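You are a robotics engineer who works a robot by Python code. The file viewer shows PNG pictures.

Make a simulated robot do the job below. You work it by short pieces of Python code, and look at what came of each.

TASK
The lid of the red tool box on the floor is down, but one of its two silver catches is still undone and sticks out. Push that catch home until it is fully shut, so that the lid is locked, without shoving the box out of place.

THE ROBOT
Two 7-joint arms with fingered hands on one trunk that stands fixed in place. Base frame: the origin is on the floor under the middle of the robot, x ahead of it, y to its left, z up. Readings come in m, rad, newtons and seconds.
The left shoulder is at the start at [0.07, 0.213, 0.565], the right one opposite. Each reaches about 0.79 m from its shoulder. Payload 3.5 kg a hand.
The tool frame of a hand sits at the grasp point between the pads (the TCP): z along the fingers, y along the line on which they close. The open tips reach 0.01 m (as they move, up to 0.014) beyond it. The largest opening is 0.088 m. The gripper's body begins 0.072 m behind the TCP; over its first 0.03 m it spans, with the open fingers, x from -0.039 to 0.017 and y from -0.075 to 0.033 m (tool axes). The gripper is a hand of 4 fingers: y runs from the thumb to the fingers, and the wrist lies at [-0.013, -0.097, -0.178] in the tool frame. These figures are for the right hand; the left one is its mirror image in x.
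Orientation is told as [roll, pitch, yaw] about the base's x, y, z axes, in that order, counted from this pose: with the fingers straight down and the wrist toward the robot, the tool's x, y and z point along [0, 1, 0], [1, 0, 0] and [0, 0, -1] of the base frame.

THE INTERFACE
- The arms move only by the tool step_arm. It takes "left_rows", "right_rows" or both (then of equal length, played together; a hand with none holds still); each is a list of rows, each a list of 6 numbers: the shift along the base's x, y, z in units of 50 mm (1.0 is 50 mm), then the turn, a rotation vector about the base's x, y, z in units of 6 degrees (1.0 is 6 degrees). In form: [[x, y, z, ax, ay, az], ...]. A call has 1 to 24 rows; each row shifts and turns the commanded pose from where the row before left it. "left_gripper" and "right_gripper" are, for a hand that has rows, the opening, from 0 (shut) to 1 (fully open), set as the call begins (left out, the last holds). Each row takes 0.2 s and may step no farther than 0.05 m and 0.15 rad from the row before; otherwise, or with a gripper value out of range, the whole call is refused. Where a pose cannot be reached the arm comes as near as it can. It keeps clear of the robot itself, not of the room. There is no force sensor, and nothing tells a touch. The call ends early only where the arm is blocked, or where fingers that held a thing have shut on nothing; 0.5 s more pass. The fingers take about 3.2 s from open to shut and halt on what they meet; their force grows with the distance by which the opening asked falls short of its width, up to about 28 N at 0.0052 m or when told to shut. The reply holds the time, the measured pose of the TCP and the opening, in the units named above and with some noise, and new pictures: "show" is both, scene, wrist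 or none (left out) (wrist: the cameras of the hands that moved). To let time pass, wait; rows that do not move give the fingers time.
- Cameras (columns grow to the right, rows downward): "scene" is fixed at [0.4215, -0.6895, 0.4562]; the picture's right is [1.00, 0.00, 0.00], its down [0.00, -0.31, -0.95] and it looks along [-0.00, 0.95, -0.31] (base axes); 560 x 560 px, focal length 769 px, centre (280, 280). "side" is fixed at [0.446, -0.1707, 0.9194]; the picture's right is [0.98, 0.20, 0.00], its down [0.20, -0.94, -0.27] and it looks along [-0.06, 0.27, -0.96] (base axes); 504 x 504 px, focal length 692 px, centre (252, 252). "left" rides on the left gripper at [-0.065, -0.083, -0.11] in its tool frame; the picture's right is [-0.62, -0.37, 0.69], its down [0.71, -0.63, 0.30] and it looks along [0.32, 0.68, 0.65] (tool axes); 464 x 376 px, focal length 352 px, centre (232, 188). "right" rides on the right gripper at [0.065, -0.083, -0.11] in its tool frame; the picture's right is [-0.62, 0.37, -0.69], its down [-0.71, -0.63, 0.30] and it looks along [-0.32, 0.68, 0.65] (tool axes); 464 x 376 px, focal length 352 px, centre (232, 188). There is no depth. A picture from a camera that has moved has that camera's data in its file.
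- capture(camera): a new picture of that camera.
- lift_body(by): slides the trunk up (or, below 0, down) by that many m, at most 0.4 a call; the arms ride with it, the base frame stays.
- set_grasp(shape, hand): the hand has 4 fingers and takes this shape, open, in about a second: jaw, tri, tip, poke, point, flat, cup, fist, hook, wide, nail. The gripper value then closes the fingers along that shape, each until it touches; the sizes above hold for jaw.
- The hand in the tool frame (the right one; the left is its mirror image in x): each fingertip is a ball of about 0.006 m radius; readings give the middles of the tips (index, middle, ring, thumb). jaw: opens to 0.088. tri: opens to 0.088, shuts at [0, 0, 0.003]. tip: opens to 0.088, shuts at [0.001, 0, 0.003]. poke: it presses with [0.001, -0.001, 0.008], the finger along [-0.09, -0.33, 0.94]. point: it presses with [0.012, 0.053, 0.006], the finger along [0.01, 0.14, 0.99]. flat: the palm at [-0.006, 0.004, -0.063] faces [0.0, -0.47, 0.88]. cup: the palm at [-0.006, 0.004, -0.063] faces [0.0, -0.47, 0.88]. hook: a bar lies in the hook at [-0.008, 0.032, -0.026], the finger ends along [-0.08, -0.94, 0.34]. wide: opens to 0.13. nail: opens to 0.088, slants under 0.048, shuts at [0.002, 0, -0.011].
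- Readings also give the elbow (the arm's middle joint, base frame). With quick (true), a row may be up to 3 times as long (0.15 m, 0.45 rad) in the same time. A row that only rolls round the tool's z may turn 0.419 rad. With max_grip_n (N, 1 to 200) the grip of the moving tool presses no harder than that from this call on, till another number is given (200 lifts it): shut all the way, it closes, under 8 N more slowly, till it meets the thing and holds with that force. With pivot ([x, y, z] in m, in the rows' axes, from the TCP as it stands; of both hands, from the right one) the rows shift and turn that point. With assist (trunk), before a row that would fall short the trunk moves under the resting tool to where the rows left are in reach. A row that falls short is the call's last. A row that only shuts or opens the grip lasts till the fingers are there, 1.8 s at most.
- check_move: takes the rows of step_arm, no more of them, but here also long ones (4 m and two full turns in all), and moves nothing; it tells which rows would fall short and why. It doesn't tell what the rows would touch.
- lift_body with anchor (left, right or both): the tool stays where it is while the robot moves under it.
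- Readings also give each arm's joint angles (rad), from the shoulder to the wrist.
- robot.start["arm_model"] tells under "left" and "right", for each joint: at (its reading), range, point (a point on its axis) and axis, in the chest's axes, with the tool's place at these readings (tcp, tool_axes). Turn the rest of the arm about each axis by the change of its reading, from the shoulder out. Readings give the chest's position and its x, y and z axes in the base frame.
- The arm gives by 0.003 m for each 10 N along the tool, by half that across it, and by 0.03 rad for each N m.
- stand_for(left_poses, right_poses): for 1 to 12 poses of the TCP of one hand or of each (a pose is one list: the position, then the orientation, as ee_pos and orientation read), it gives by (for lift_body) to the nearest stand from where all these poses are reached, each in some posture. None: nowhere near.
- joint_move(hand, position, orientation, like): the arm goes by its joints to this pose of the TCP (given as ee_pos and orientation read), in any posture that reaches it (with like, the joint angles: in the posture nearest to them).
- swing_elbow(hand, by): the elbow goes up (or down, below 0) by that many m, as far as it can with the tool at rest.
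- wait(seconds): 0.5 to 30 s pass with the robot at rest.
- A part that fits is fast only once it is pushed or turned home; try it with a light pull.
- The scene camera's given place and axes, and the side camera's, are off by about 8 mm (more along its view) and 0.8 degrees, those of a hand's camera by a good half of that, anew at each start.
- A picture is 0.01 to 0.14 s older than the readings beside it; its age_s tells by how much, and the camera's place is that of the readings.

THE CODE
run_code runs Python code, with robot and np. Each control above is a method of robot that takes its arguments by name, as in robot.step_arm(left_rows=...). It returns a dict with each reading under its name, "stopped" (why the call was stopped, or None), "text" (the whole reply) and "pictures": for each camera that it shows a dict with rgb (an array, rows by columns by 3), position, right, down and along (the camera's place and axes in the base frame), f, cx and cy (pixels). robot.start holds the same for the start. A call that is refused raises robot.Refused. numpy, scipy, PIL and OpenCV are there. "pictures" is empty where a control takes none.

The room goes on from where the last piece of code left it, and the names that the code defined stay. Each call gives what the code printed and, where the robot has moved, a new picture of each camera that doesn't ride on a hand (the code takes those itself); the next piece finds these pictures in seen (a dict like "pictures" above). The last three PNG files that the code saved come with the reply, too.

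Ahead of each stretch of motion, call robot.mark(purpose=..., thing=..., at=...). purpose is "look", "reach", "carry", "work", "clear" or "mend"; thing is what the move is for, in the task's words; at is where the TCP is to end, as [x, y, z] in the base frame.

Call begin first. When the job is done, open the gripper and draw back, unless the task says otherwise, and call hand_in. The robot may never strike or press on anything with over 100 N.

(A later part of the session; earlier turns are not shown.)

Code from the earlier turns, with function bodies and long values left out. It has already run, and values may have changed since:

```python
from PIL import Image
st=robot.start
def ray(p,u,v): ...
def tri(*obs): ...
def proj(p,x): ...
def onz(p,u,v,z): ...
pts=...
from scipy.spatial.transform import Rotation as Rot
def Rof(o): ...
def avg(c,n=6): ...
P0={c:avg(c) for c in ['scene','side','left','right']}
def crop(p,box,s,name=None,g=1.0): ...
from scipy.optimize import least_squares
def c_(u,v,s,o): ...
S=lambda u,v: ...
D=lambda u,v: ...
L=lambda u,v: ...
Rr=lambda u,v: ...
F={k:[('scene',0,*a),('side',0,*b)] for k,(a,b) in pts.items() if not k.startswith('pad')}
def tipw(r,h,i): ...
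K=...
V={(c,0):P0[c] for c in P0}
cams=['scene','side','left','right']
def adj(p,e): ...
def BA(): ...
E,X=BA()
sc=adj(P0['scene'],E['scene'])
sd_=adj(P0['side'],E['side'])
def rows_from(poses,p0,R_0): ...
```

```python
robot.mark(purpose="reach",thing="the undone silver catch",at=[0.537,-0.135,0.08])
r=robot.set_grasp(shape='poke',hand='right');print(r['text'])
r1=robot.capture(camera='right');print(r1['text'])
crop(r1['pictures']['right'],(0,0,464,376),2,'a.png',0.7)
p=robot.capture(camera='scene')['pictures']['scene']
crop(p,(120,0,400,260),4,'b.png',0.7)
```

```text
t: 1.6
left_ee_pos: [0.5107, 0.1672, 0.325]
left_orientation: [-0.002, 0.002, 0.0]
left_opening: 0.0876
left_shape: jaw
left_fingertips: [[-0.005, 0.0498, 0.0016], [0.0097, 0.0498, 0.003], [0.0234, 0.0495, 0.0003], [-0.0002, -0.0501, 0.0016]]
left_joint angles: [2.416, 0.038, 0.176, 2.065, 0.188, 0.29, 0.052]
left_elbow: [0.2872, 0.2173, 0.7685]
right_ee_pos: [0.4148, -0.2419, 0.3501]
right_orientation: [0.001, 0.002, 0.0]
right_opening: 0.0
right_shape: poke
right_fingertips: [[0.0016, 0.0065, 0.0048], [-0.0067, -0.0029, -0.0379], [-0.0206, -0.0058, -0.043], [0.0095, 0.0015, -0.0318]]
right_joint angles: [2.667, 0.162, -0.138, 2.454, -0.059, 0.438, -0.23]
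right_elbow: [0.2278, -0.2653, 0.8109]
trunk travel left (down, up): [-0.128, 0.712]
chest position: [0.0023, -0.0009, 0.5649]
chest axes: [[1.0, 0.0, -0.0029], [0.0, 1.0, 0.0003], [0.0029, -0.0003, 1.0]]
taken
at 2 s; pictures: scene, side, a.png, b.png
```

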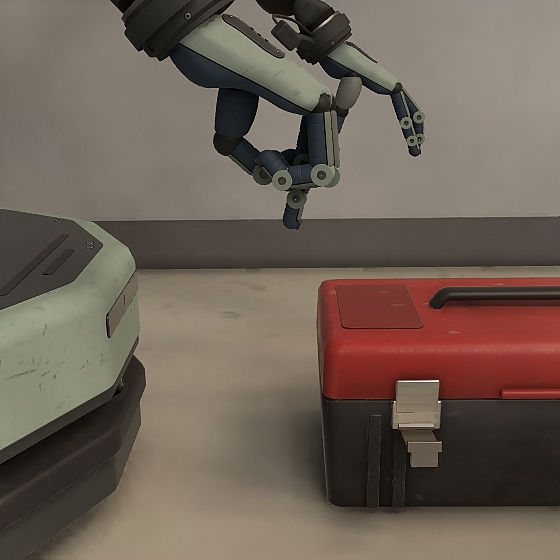

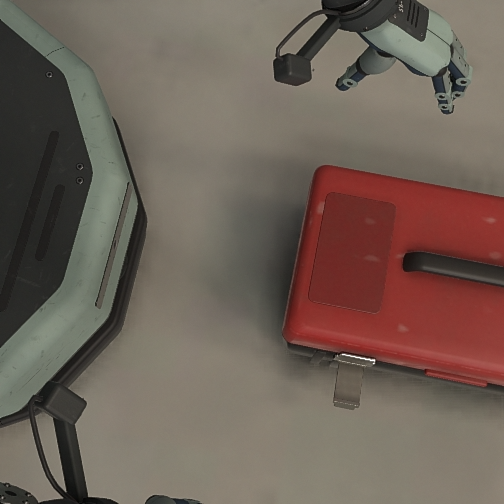

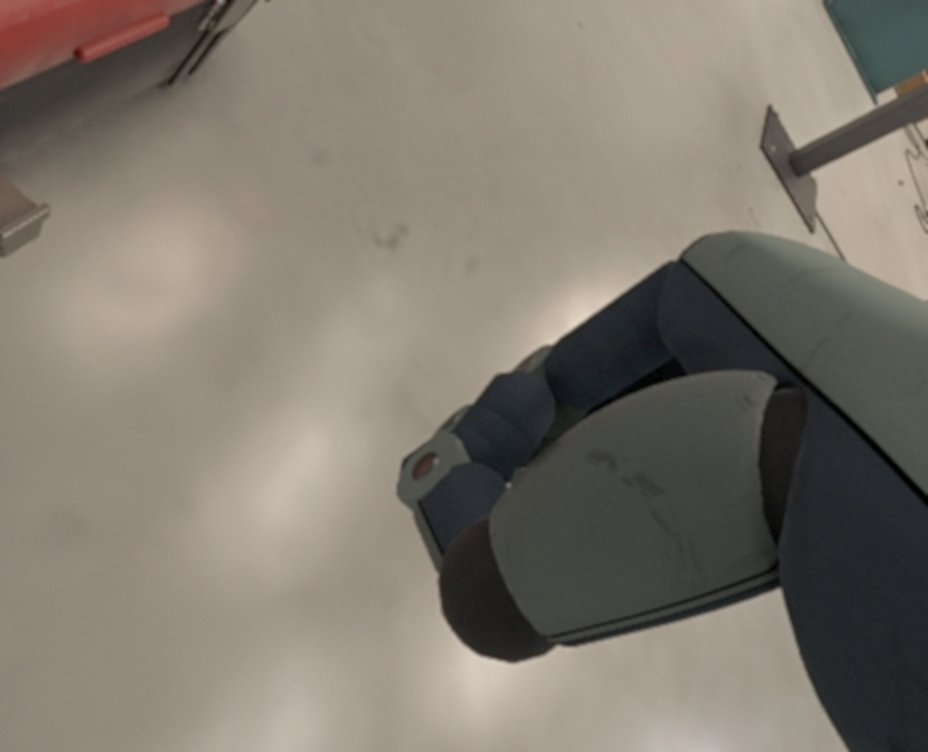

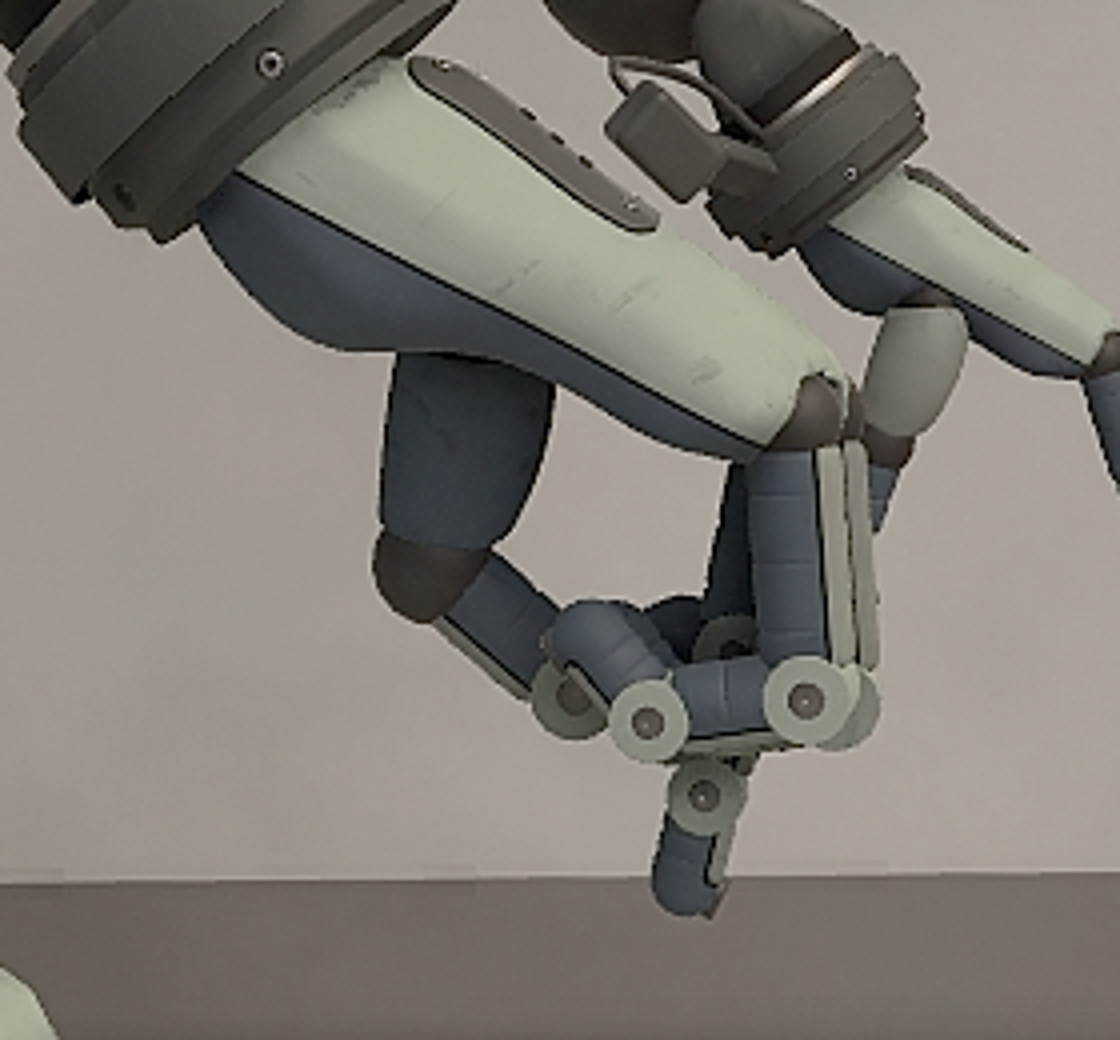

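```python
tip=np.array([0.0016,0.0065,0.0048])
Q=Rof(np.radians([72,0,-10]))
p0=np.array(r['right_ee_pos']);Rs=Rof(r['right_orientation'])
p1=np.array([0.5375,-0.128,0.076])-Q@tip
pc=np.array([0.515,-0.21,0.10])
rv=Rot.from_matrix(Q@Rs.T).as_rotvec()
N=15;poses=[]
for i in range(1,N+1):
    t=i/N;s=t*t*(3-2*t)
    poses.append(((1-s)**2*p0+2*s*(1-s)*pc+s*s*p1,Rot.from_rotvec(rv*s).as_matrix()@Rs))
rows=rows_from(poses,p0,Rs)
print(np.array(rows))
ck=robot.check_move(right_rows=rows);print(ck['text'])
if ck['text'].startswith('every row'):
    robot.mark(purpose="reach",thing="the undone silver catch",at=[float(a) for a in p1])
    r=robot.step_arm(right_rows=rows,show='wrist');print(r['text'],r['stopped'])
    cmd=p1.copy()
    print('cmd',cmd,'tip',tipw(r,'right',0))
    P1={c:avg(c) for c in ['scene','side','right']}
    crop(P1['right'],(0,0,464,376),3,'a.png',0.7)
    crop(P1['scene'],(360,360,490,540),6,'b.png',0.7)
    crop(P1['side'],(290,335,400,475),8,'c.png',0.7)
```

```text
[[ 0.0508  0.0164 -0.1267  0.1523 -0.0135 -0.0185]
 [ 0.14    0.0478 -0.3487  0.4287 -0.0381 -0.0521]
 [ 0.2077  0.0785 -0.5161  0.6625 -0.0589 -0.0805]
 [ 0.2523  0.1096 -0.6242  0.8538 -0.0759 -0.1038]
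 [ 0.2741  0.1407 -0.6741  1.0026 -0.0891 -0.1219]
 [ 0.2754  0.1708 -0.6715  1.1089 -0.0986 -0.1348]
 [ 0.2594  0.1979 -0.6255  1.1727 -0.1042 -0.1426]
 [ 0.2305  0.2198 -0.5475  1.1939 -0.1061 -0.1451]
 [ 0.1934  0.2338 -0.45    1.1727 -0.1042 -0.1426]
 [ 0.1528  0.2375 -0.3455  1.1089 -0.0986 -0.1348]
 [ 0.113   0.2284 -0.2454  1.0026 -0.0891 -0.1219]
 [ 0.0774  0.2048 -0.1589  0.8538 -0.0759 -0.1038]
 [ 0.0481  0.1654 -0.0915  0.6625 -0.0589 -0.0805]
 [ 0.0256  0.11   -0.0444  0.4287 -0.0381 -0.0521]
 [ 0.008   0.0397 -0.013   0.1523 -0.0135 -0.0185]]
every row is in reach
right fingertips at the last pose, as now bent (base frame): [[0.538, -0.129, 0.077], [0.52, -0.169, 0.082], [0.516, -0.178, 0.07], [0.527, -0.159, 0.097]]
t: 5.7
left_ee_pos: [0.5108, 0.1672, 0.3251]
left_orientation: [-0.002, 0.002, 0.0]
left_opening: 0.0876
left_shape: jaw
left_fingertips: [[-0.005, 0.0498, 0.0016], [0.0097, 0.0498, 0.003], [0.0234, 0.0495, 0.0003], [-0.0002, -0.0501, 0.0016]]
left_joint angles: [2.416, 0.038, 0.176, 2.066, 0.188, 0.29, 0.052]
left_elbow: [0.2872, 0.2173, 0.7685]
right_ee_pos: [0.5302, -0.1332, 0.0776]
right_orientation: [1.257, 0.0, -0.176]
right_opening: 0.0
right_shape: poke
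right_fingertips: [[0.0019, -0.0001, 0.0032], [-0.0083, -0.0028, -0.0397], [-0.0201, -0.0063, -0.0469], [0.005, -0.0019, -0.034]]
right_joint angles: [0.641, 0.316, 0.963, 0.314, -1.016, -0.274, 0.038]
right_elbow: [0.2304, -0.2814, 0.3237]
right joints allow a turn about the tool's z of: [0.0, 0.0]
trunk travel left (down, up): [-0.128, 0.712]
chest position: [0.0024, -0.001, 0.5648]
chest axes: [[1.0, 0.0, -0.003], [0.0, 1.0, 0.0004], [0.003, -0.0004, 1.0]] None
cmd [ 0.5302 -0.1319  0.076 ] tip [ 0.5307 -0.1296  0.0784]
at 6 s; pictures: scene, side, a.png, b.png, c.png
```

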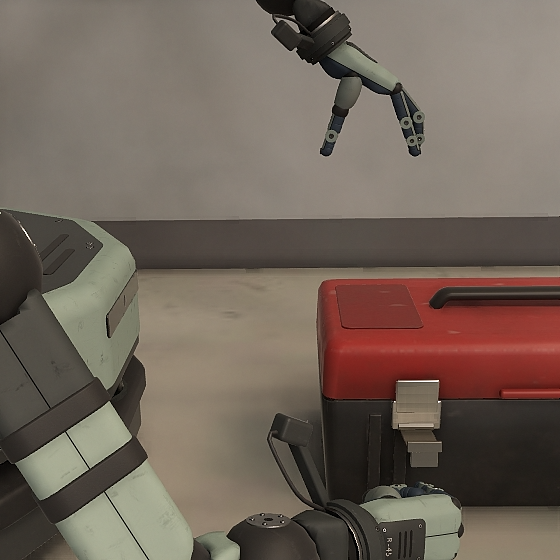

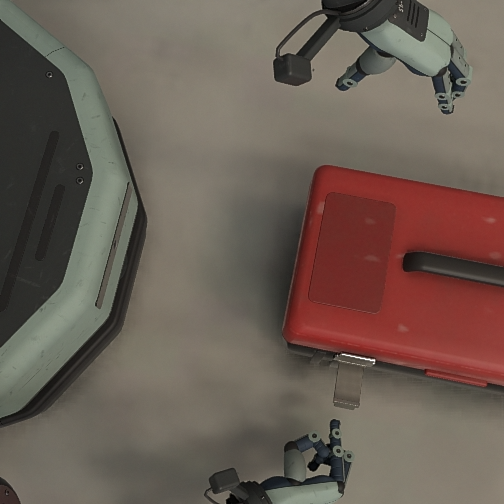

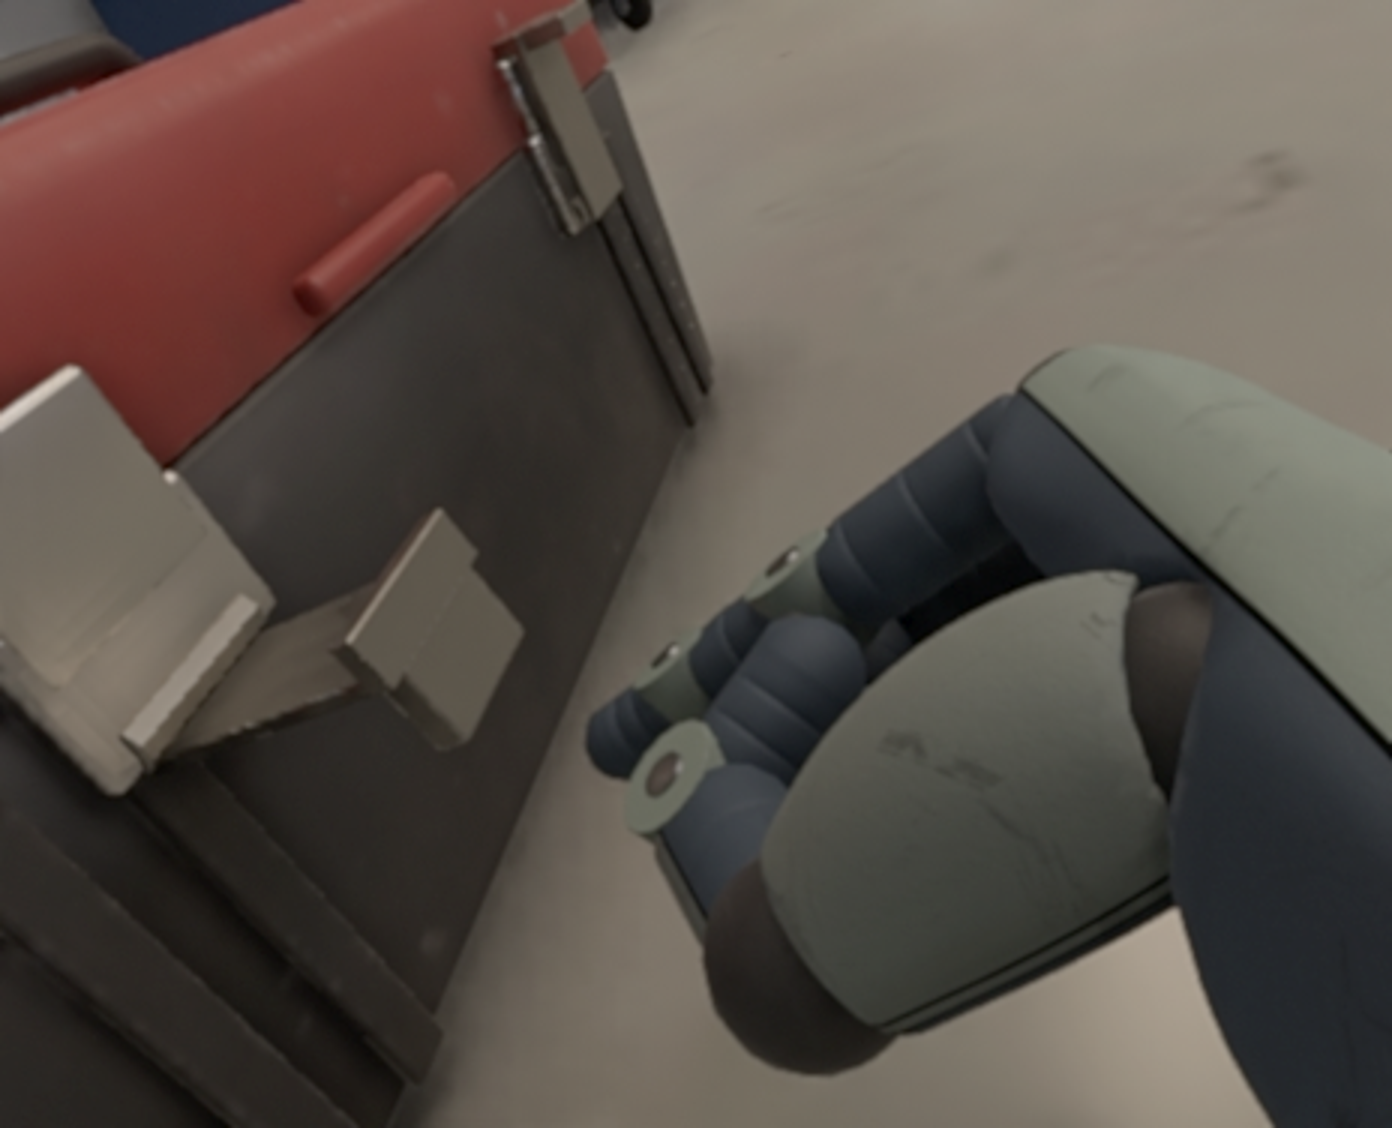

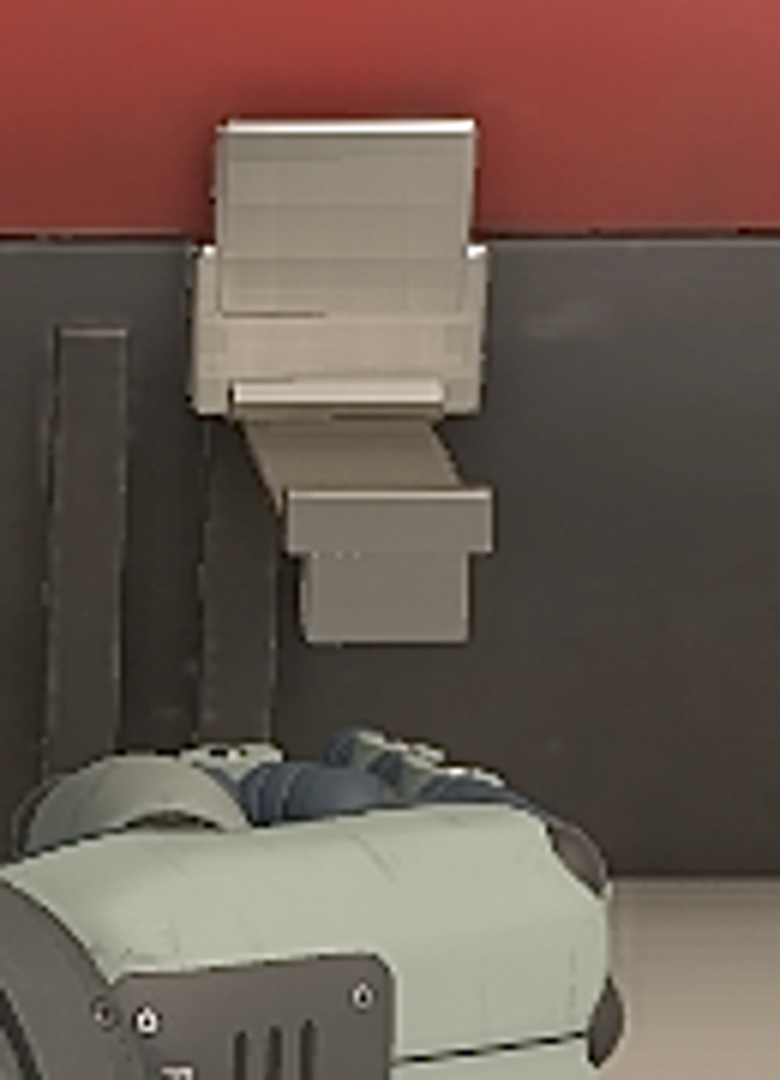

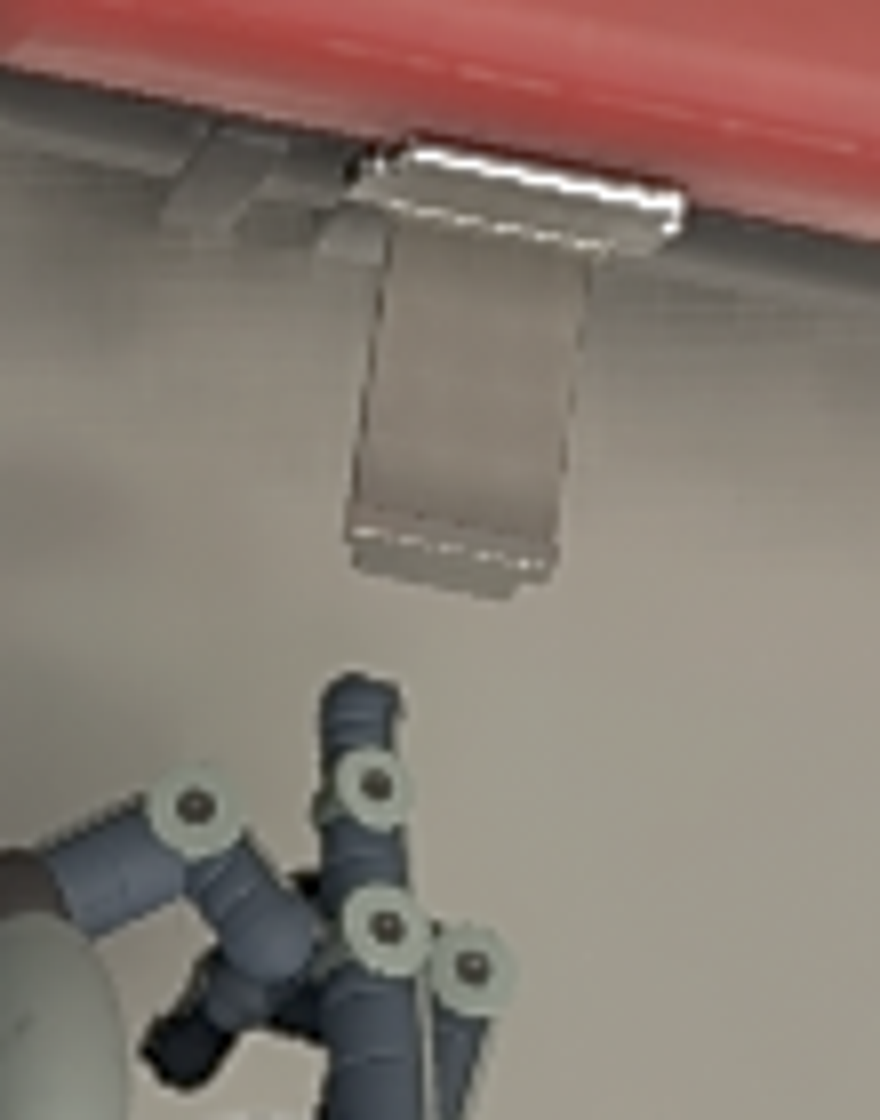

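```python
for c in P1: V[(c,1)]=P1[c]
R1=lambda u,v:('right',1,u/3,v/3)
for k,uv in dict(keepR=(75,368),hingeL=(128,738),hingeR=(248,598),endTL=(347,645),endTR=(440,510),endBL=(465,740),endBR=(524,632),lipL=(308,297),lipR=(447,185)).items(): F[k].append(R1(*uv))
K+= [(tipw(r,'right',0),R1(622,740)),(tipw(r,'right',0),('side',1,290+360/8,335+712/8)),(tipw(r,'right',3),('side',1,290+268/8,335+932/8))]
E,X=BA()
rc=adj(P1['right'],E['right'])
def onx(p,u,v,x):
    o,d=ray(p,u,v);return o+d*(x-o[0])/d[0]
xl=X['endBL'][0]
print('lever left edge',onx(rc,165/3,757/3,xl-0.003),onx(rc,355/3,692/3,xl-0.003),'tab inner',onx(rc,440/3,750/3,xl),onx(rc,385/3,693/3,xl))
xc=(X['lipL'][0]+X['lipR'][0])/2; x2=2*xc-(X['endBL'][0]+X['endBR'][0])/2;print(x2)
print('shut catch',onx(rc,592/3,217/3,x2-0.015),onx(rc,525/3,52/3,x2-0.015),onx(rc,621/3,188/3,x2+0.015),onx(rc,560/3,38/3,x2+0.015))
print(P1['right']['position'],r['pictures']['right']['position'])
```

```text
cost 11.358993208909355 max 1.712460493172142
scene [ 0.0023 -0.0012 -0.0171 -0.0055 -0.0168  0.0111]
side [-0.0017  0.0031  0.0061 -0.005  -0.0026  0.0061]
left [ 0.0043 -0.0016  0.0036  0.0017  0.0031 -0.    ]
right [ 0.0011  0.0027  0.0006 -0.0005  0.0031  0.0003]
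keepL [ 0.5187 -0.0574  0.1458] [0.0009 0.0012 0.0013]
keepR [ 0.557  -0.0566  0.1453] [0.0009 0.001  0.001 ]
hingeL [ 0.5212 -0.0588  0.1001] [0.0009 0.0011 0.0011]
hingeR [ 0.554  -0.059   0.0999] [0.001  0.0011 0.0011]
endTL [ 0.5224 -0.1063  0.1091] [0.0009 0.0009 0.001 ]
endTR [ 0.5522 -0.1062  0.1091] [0.001  0.0009 0.001 ]
endBL [ 0.5258 -0.1102  0.0867] [0.001  0.001  0.0012]
endBR [ 0.5494 -0.11    0.0862] [0.001  0.0009 0.0011]
s1 [0.5223 0.0887 0.1812] [0.001  0.0014 0.0016]
s2 [0.53   0.0467 0.1813] [0.0009 0.0013 0.0014]
s3 [ 0.575  -0.0226  0.1789] [0.0009 0.0012 0.0012]
s4 [0.6539 0.1172 0.1787] [0.0012 0.0013 0.0015]
s5 [0.6636 0.0779 0.1781] [0.0018 0.0014 0.0032]
pBR [0.5465 0.1128 0.181 ] [0.001  0.0012 0.0015]
lipL [ 0.6156 -0.0561  0.131 ] [0.001  0.0009 0.001 ]
lipR [ 0.6841 -0.0567  0.1302] [0.0013 0.0009 0.0013]
lever left edge [ 0.5228 -0.0597  0.0943] [ 0.5228 -0.1016  0.1006] tab inner [ 0.5258 -0.1049  0.0854] [ 0.5258 -0.1028  0.0972]
0.7620798600256805
shut catch [ 0.7471 -0.0619  0.096 ] [ 0.7471 -0.064   0.146 ] [ 0.7771 -0.0626  0.0948] [ 0.7771 -0.0636  0.1434]
[ 0.4351 -0.2015  0.1725] [ 0.4351 -0.2015  0.1725]
at 6 s; pictures: none, as the robot has not moved
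```

```python
H=np.array([-0.0595,0.096])
t0=tipw(r,'right',0)
way=[[0.5335,-0.123,0.0765],[0.5368,-0.112,0.0755],[0.5378,-0.102,0.078]]
for th in [70,59,48,37,27,18,11,6,2.5,0]:
    ph=np.radians(th+21.6)
    q=H+0.0462*np.array([-np.sin(ph),np.cos(ph)])+[0.0085,-0.0115]
    way.append([0.5378,*q])
way=np.array(way);print(way)
rows=rows_from([(w,Q) for w in way],t0,Q)
ck=robot.check_move(right_rows=rows);print(ck['text'])
def look():
    Pn={c:avg(c,4) for c in ['scene','side','right']}
    crop(Pn['right'],(0,0,464,376),3,'a.png',0.7)
    crop(Pn['scene'],(360,350,490,500),6,'b.png',0.7)
    crop(Pn['side'],(290,335,400,445),8,'c.png',0.7)
    return Pn
if ck['text'].startswith('every row'):
    cmd=cmd+way[-1]-t0
    robot.mark(purpose="work",thing="the undone silver catch",at=[float(a) for a in cmd])
    r=robot.step_arm(right_rows=rows);print(r['text'],r['stopped'])
    print('cmd',cmd,'tip',tipw(r,'right',0))
    P2=look()
```

```text
[[ 0.5335 -0.123   0.0765]
 [ 0.5368 -0.112   0.0755]
 [ 0.5378 -0.102   0.078 ]
 [ 0.5378 -0.0972  0.0832]
 [ 0.5378 -0.0966  0.092 ]
 [ 0.5378 -0.0943  0.1006]
 [ 0.5378 -0.0904  0.1086]
 [ 0.5378 -0.0857  0.1151]
 [ 0.5378 -0.0804  0.1201]
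 [ 0.5378 -0.0759  0.1234]
 [ 0.5378 -0.0724  0.1254]
 [ 0.5378 -0.0699  0.1267]
 [ 0.5378 -0.068   0.1275]]
every row is in reach
right fingertips at the last pose, as now bent (base frame): [[0.538, -0.067, 0.127], [0.527, -0.11, 0.131], [0.522, -0.12, 0.121], [0.53, -0.1, 0.141]]
t: 8.8
left_ee_pos: [0.5109, 0.167, 0.325]
left_orientation: [-0.002, 0.002, 0.0]
left_opening: 0.0876
left_shape: jaw
left_fingertips: [[-0.005, 0.0498, 0.0016], [0.0097, 0.0498, 0.003], [0.0234, 0.0495, 0.0003], [-0.0002, -0.0501, 0.0016]]
left_joint angles: [2.416, 0.038, 0.176, 2.066, 0.188, 0.29, 0.052]
left_elbow: [0.2872, 0.2173, 0.7685]
right_ee_pos: [0.5381, -0.0722, 0.1259]
right_orientation: [1.255, 0.0, -0.177]
right_opening: 0.0
right_shape: poke
right_fingertips: [[0.0026, 0.0016, 0.0033], [-0.0083, -0.0028, -0.0397], [-0.0201, -0.0063, -0.0469], [0.005, -0.0019, -0.034]]
right_joint angles: [1.051, 0.346, 0.459, 0.956, -1.044, 0.262, -0.01]
right_elbow: [0.3026, -0.3033, 0.4012]
right joints allow a turn about the tool's z of: [2.269, -0.175]
trunk travel left (down, up): [-0.128, 0.712]
chest position: [0.0026, -0.001, 0.565]
chest axes: [[1.0, -0.0003, -0.0034], [0.0003, 1.0, 0.0005], [0.0034, -0.0005, 1.0]] None
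cmd [ 0.5373 -0.0703  0.125 ] tip [ 0.5404 -0.0686  0.1273]
at 9 s; pictures: scene, side, a.png, b.png, c.png
```

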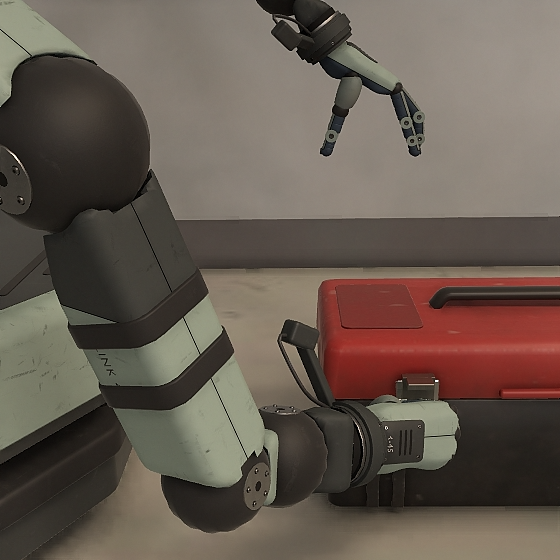

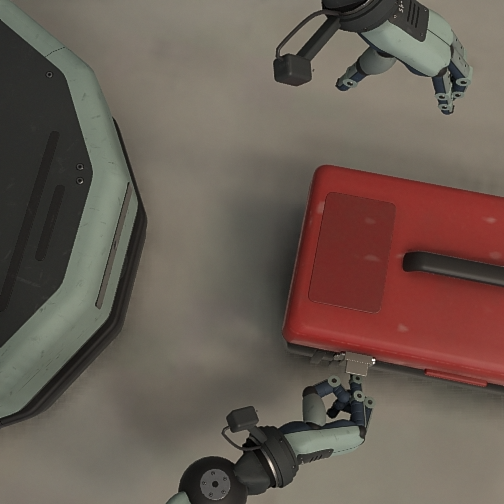

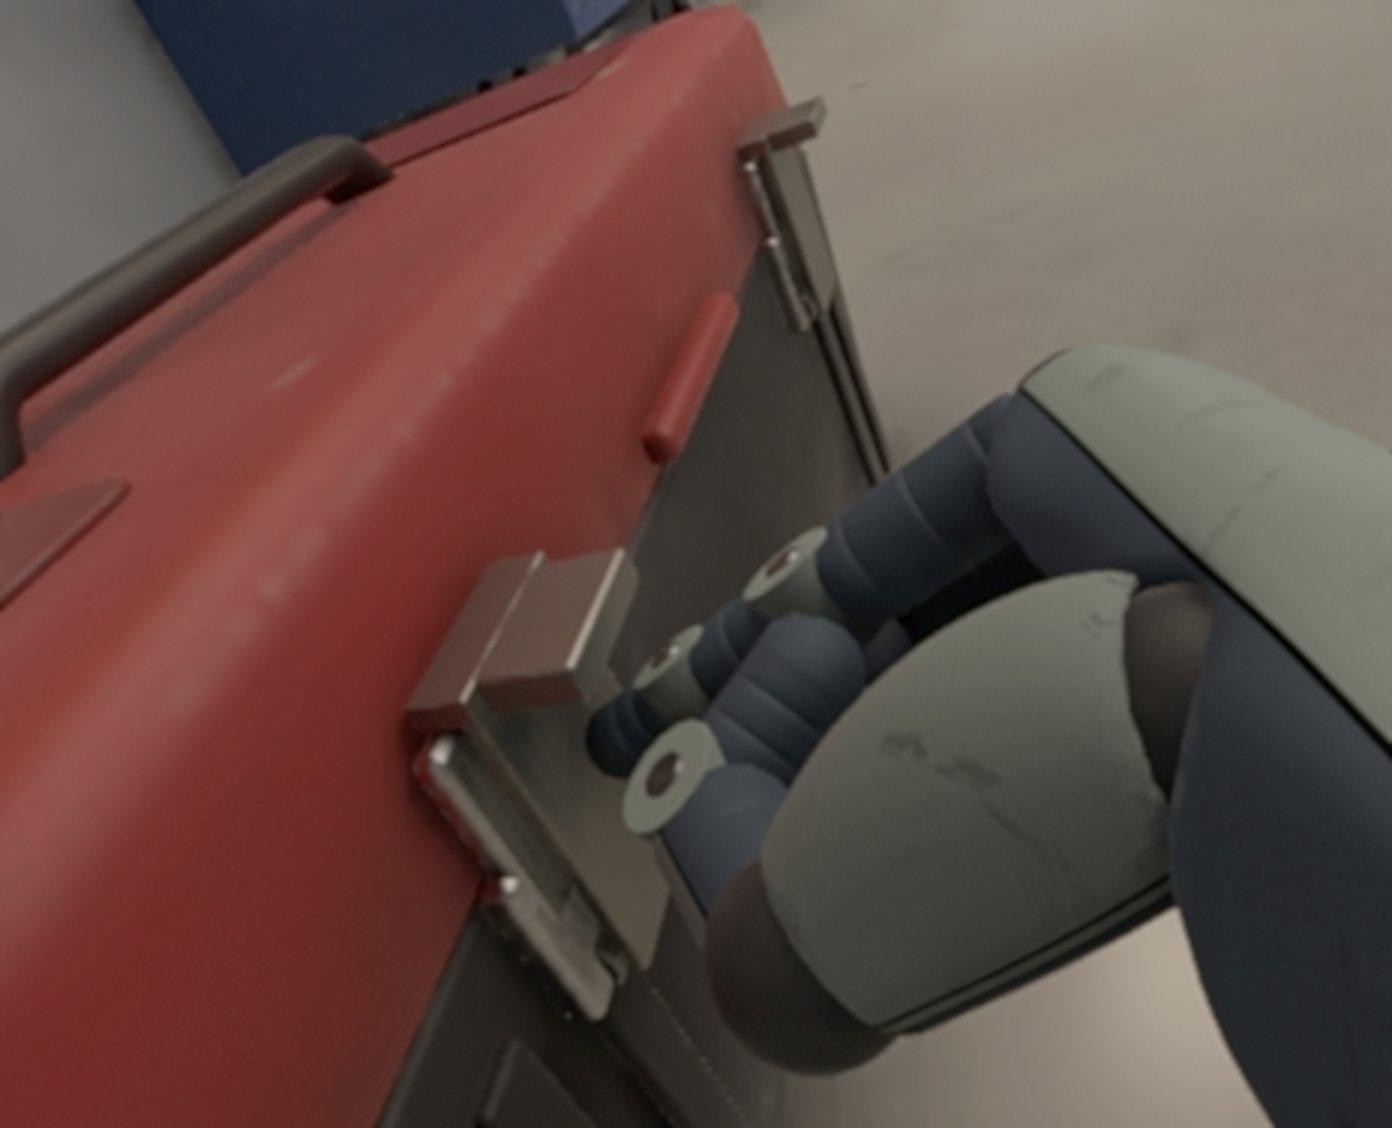

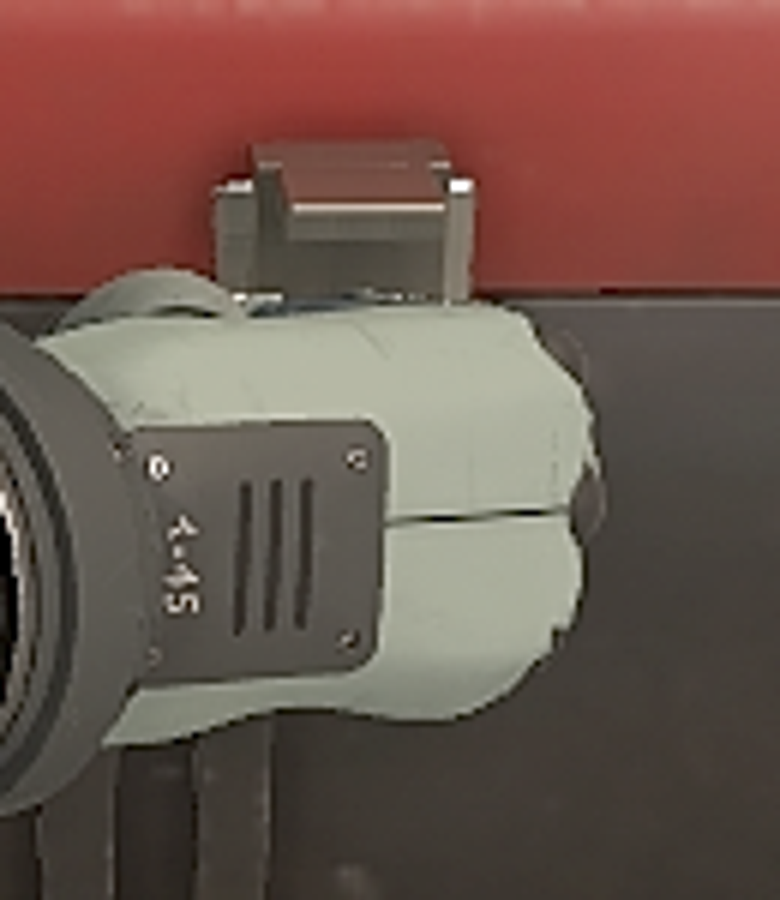

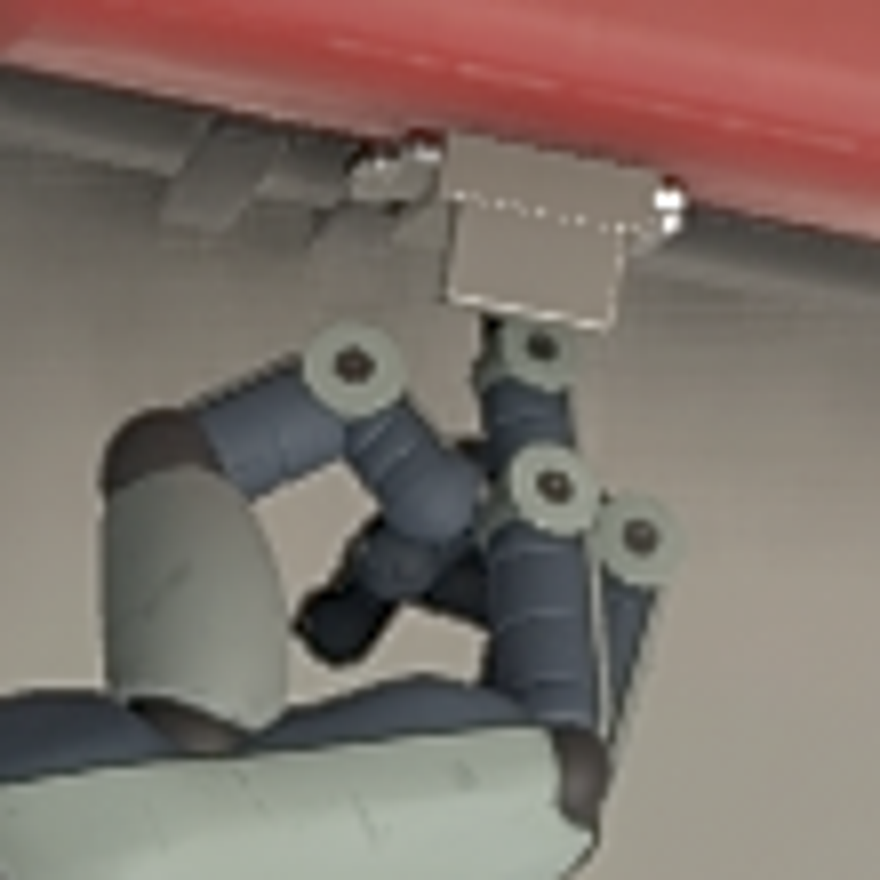

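```python
for c in P2: V[(c,2)]=P2[c]
R2=lambda u,v:('right',2,u/3,v/3);S2=lambda u,v:('scene',2,360+u/6,350+v/6);D2=lambda u,v:('side',2,290+u/8,335+v/8)
F.update(hookL=[S2(260,166),D2(445,193),R2(466,700)],hookR=[S2(450,165),D2(655,230),R2(541,554)],tabL=[S2(292,207),D2(450,297),R2(571,667)],tabR=[S2(443,207),D2(608,327),R2(620,551)])
F['keepL'].append(R2(440,752));F['lipL'].append(R2(658,445));F['lipR'].append(R2(730,305));F['s3'].append(R2(292,375))
E,X=BA()
rc=adj(P2['right'],E['right'])
xl=X['hookL'][0]
a=onx(rc,466/3,700/3,xl);b=onx(rc,645/3,970/3,xl);print('near',a,b,np.degrees(np.arctan2(b[1]-a[1],a[2]-b[2])),'hook inner',onx(rc,408/3,709/3,xl))
xf=X['lipL'][0]+X['lipR'][0]-X['hookR'][0]
a=onx(rc,763/3,142/3,xf);b=onx(rc,822/3,313/3,xf);print('far',a,b,np.degrees(np.arctan2(b[1]-a[1],a[2]-b[2])),'hook inner',onx(rc,739/3,149/3,xf),'keeper',onx(rc,751/3,168/3,xf-0.004))
crop(P2['right'],(230,20,300,120),10,'a.png',0.6)
crop(P2['right'],(120,170,240,350),6,'b.png',0.6)
import cv2
g=lambda p:cv2.cvtColor(p['rgb'][155:335,275:500],cv2.COLOR_RGB2GRAY).astype(np.float32)
print(cv2.findTransformECC(g(P0['side']),g(P2['side']),np.eye(2,3,dtype=np.float32),cv2.MOTION_EUCLIDEAN))
```

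```text
cost 15.592491931376637 max 1.8273923230087001
scene [ 0.0024 -0.0009 -0.0183 -0.0046 -0.0168  0.0101]
side [-0.0029  0.004   0.0058 -0.0037 -0.0009  0.006 ]
left [ 0.0043 -0.0016  0.0041  0.0022  0.0026 -0.0007]
right [ 0.0013  0.003   0.0007 -0.0004  0.0022  0.0031]
keepL [ 0.5192 -0.0581  0.1468] [0.0009 0.001  0.001 ]
keepR [ 0.5573 -0.0564  0.1453] [0.0009 0.0009 0.0009]
hingeL [ 0.5215 -0.0585  0.1   ] [0.0009 0.0011 0.0011]
hingeR [ 0.5544 -0.0587  0.0998] [0.001  0.001  0.0011]
endTL [ 0.5228 -0.106   0.1089] [0.0009 0.0009 0.001 ]
endTR [ 0.5526 -0.1059  0.1088] [0.001  0.0009 0.001 ]
endBL [ 0.5261 -0.1099  0.0863] [0.001  0.001  0.0011]
endBR [ 0.5498 -0.1097  0.0859] [0.001  0.0009 0.0011]
s1 [0.5225 0.0888 0.1817] [0.001  0.0014 0.0015]
s2 [0.5302 0.0467 0.1817] [0.0009 0.0012 0.0014]
s3 [ 0.5751 -0.0226  0.1799] [0.0009 0.0009 0.0009]
s4 [0.6542 0.1172 0.1792] [0.0012 0.0013 0.0015]
s5 [0.664  0.078  0.1782] [0.0018 0.0014 0.0032]
pBR [0.5467 0.1129 0.1815] [0.001  0.0012 0.0015]
lipL [ 0.616  -0.0559  0.1313] [0.001  0.0008 0.0009]
lipR [ 0.6845 -0.0568  0.1303] [0.0013 0.0008 0.0011]
hookL [ 0.5235 -0.0628  0.1512] [0.0009 0.0009 0.001 ]
hookR [ 0.5527 -0.0624  0.1513] [0.0009 0.0009 0.001 ]
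tabL [ 0.5265 -0.0766  0.1512] [0.0009 0.0009 0.001 ]
tabR [ 0.5488 -0.0766  0.1513] [0.0009 0.0008 0.001 ]
near [ 0.5235 -0.0628  0.1512] [ 0.5235 -0.0617  0.0943] 1.0699372867237185 hook inner [ 0.5235 -0.0539  0.1512]
far [ 0.7479 -0.0625  0.1509] [ 0.7479 -0.0623  0.0967] 0.2503506091280118 hook inner [ 0.7479 -0.0553  0.1514] keeper [ 0.7439 -0.0578  0.1462]
(0.9916797665202497, array([[ 1.    , -0.0009,  0.0569],
       [ 0.0009,  1.    , -0.3414]], dtype=float32))
at 9 s; pictures: a.png, b.png
```

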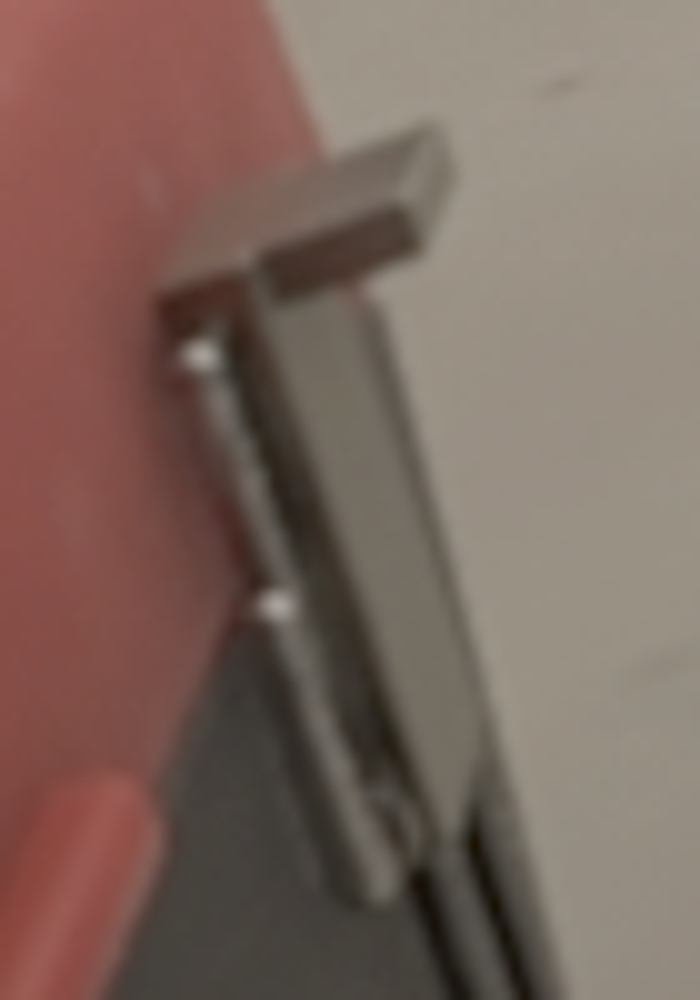

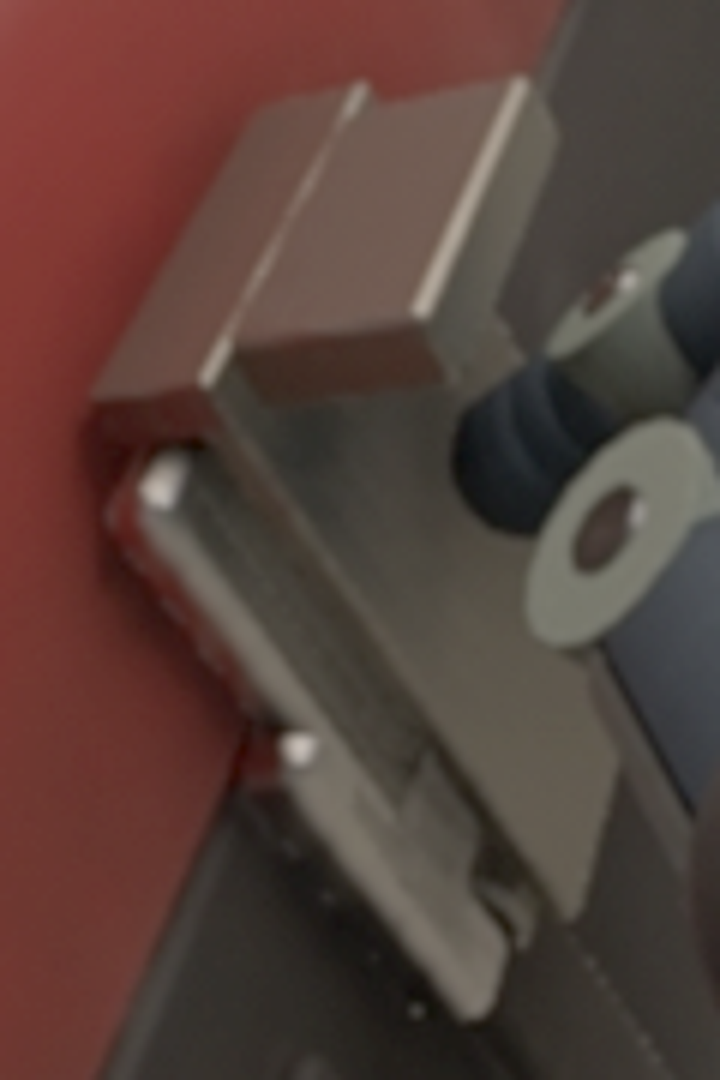

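```python
d=np.array([[0,-0.005,0],[-0.001,-0.013,0.001],[-0.004,-0.021,0.005],[-0.008,-0.025,0.014],[-0.011,-0.022,0.024],[-0.011,-0.015,0.027],[-0.007,-0.008,0.02],[-0.003,-0.003,0.008]])
rows=[[float(a) for a in np.r_[v/0.05,0,0,0]] for v in d]
ck=robot.check_move(right_rows=rows);print(ck['text'])
if ck['text'].startswith('every row'):
    cmd=cmd+d.sum(0)
    robot.mark(purpose="clear",thing="the silver catch",at=[float(a) for a in cmd])
    r=robot.step_arm(right_rows=rows,right_gripper=1.0);print(r['text'],r['stopped'])
    P3=look()
    print(cv2.findTransformECC(g(P0['side']),g(P3['side']),np.eye(2,3,dtype=np.float32),cv2.MOTION_EUCLIDEAN))
```

```text
every row is in reach
right fingertips at the last pose, as now bent (base frame): [[0.494, -0.179, 0.226], [0.482, -0.222, 0.23], [0.477, -0.232, 0.22], [0.485, -0.212, 0.24]]
t: 11.1
left_ee_pos: [0.5108, 0.167, 0.3251]
left_orientation: [0.0, 0.002, 0.0]
left_opening: 0.0876
left_shape: jaw
left_fingertips: [[-0.005, 0.0498, 0.0016], [0.0097, 0.0498, 0.003], [0.0234, 0.0495, 0.0003], [-0.0002, -0.0501, 0.0016]]
left_joint angles: [2.416, 0.038, 0.176, 2.066, 0.188, 0.29, 0.052]
left_elbow: [0.2872, 0.2173, 0.7685]
right_ee_pos: [0.4922, -0.1806, 0.2241]
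right_orientation: [1.259, 0.0, -0.174]
right_opening: 0.0
right_shape: poke
right_fingertips: [[0.0019, -0.0005, 0.0026], [-0.0083, -0.0028, -0.0397], [-0.0201, -0.0063, -0.0469], [0.005, -0.0019, -0.034]]
right_joint angles: [1.447, 0.684, 0.173, 1.531, -1.236, 0.161, -0.213]
right_elbow: [0.2937, -0.3953, 0.5085]
right joints allow a turn about the tool's z of: [3.316, -0.873]
trunk travel left (down, up): [-0.128, 0.712]
chest position: [0.0025, -0.0012, 0.565]
chest axes: [[1.0, 0.0, -0.0031], [0.0, 1.0, 0.0009], [0.0031, -0.0009, 1.0]] None
(0.9923939616580294, array([[ 1.    , -0.0008,  0.0784],
       [ 0.0008,  1.    , -0.3244]], dtype=float32))
at 11 s; pictures: scene, side, a.png, b.png, c.png
```

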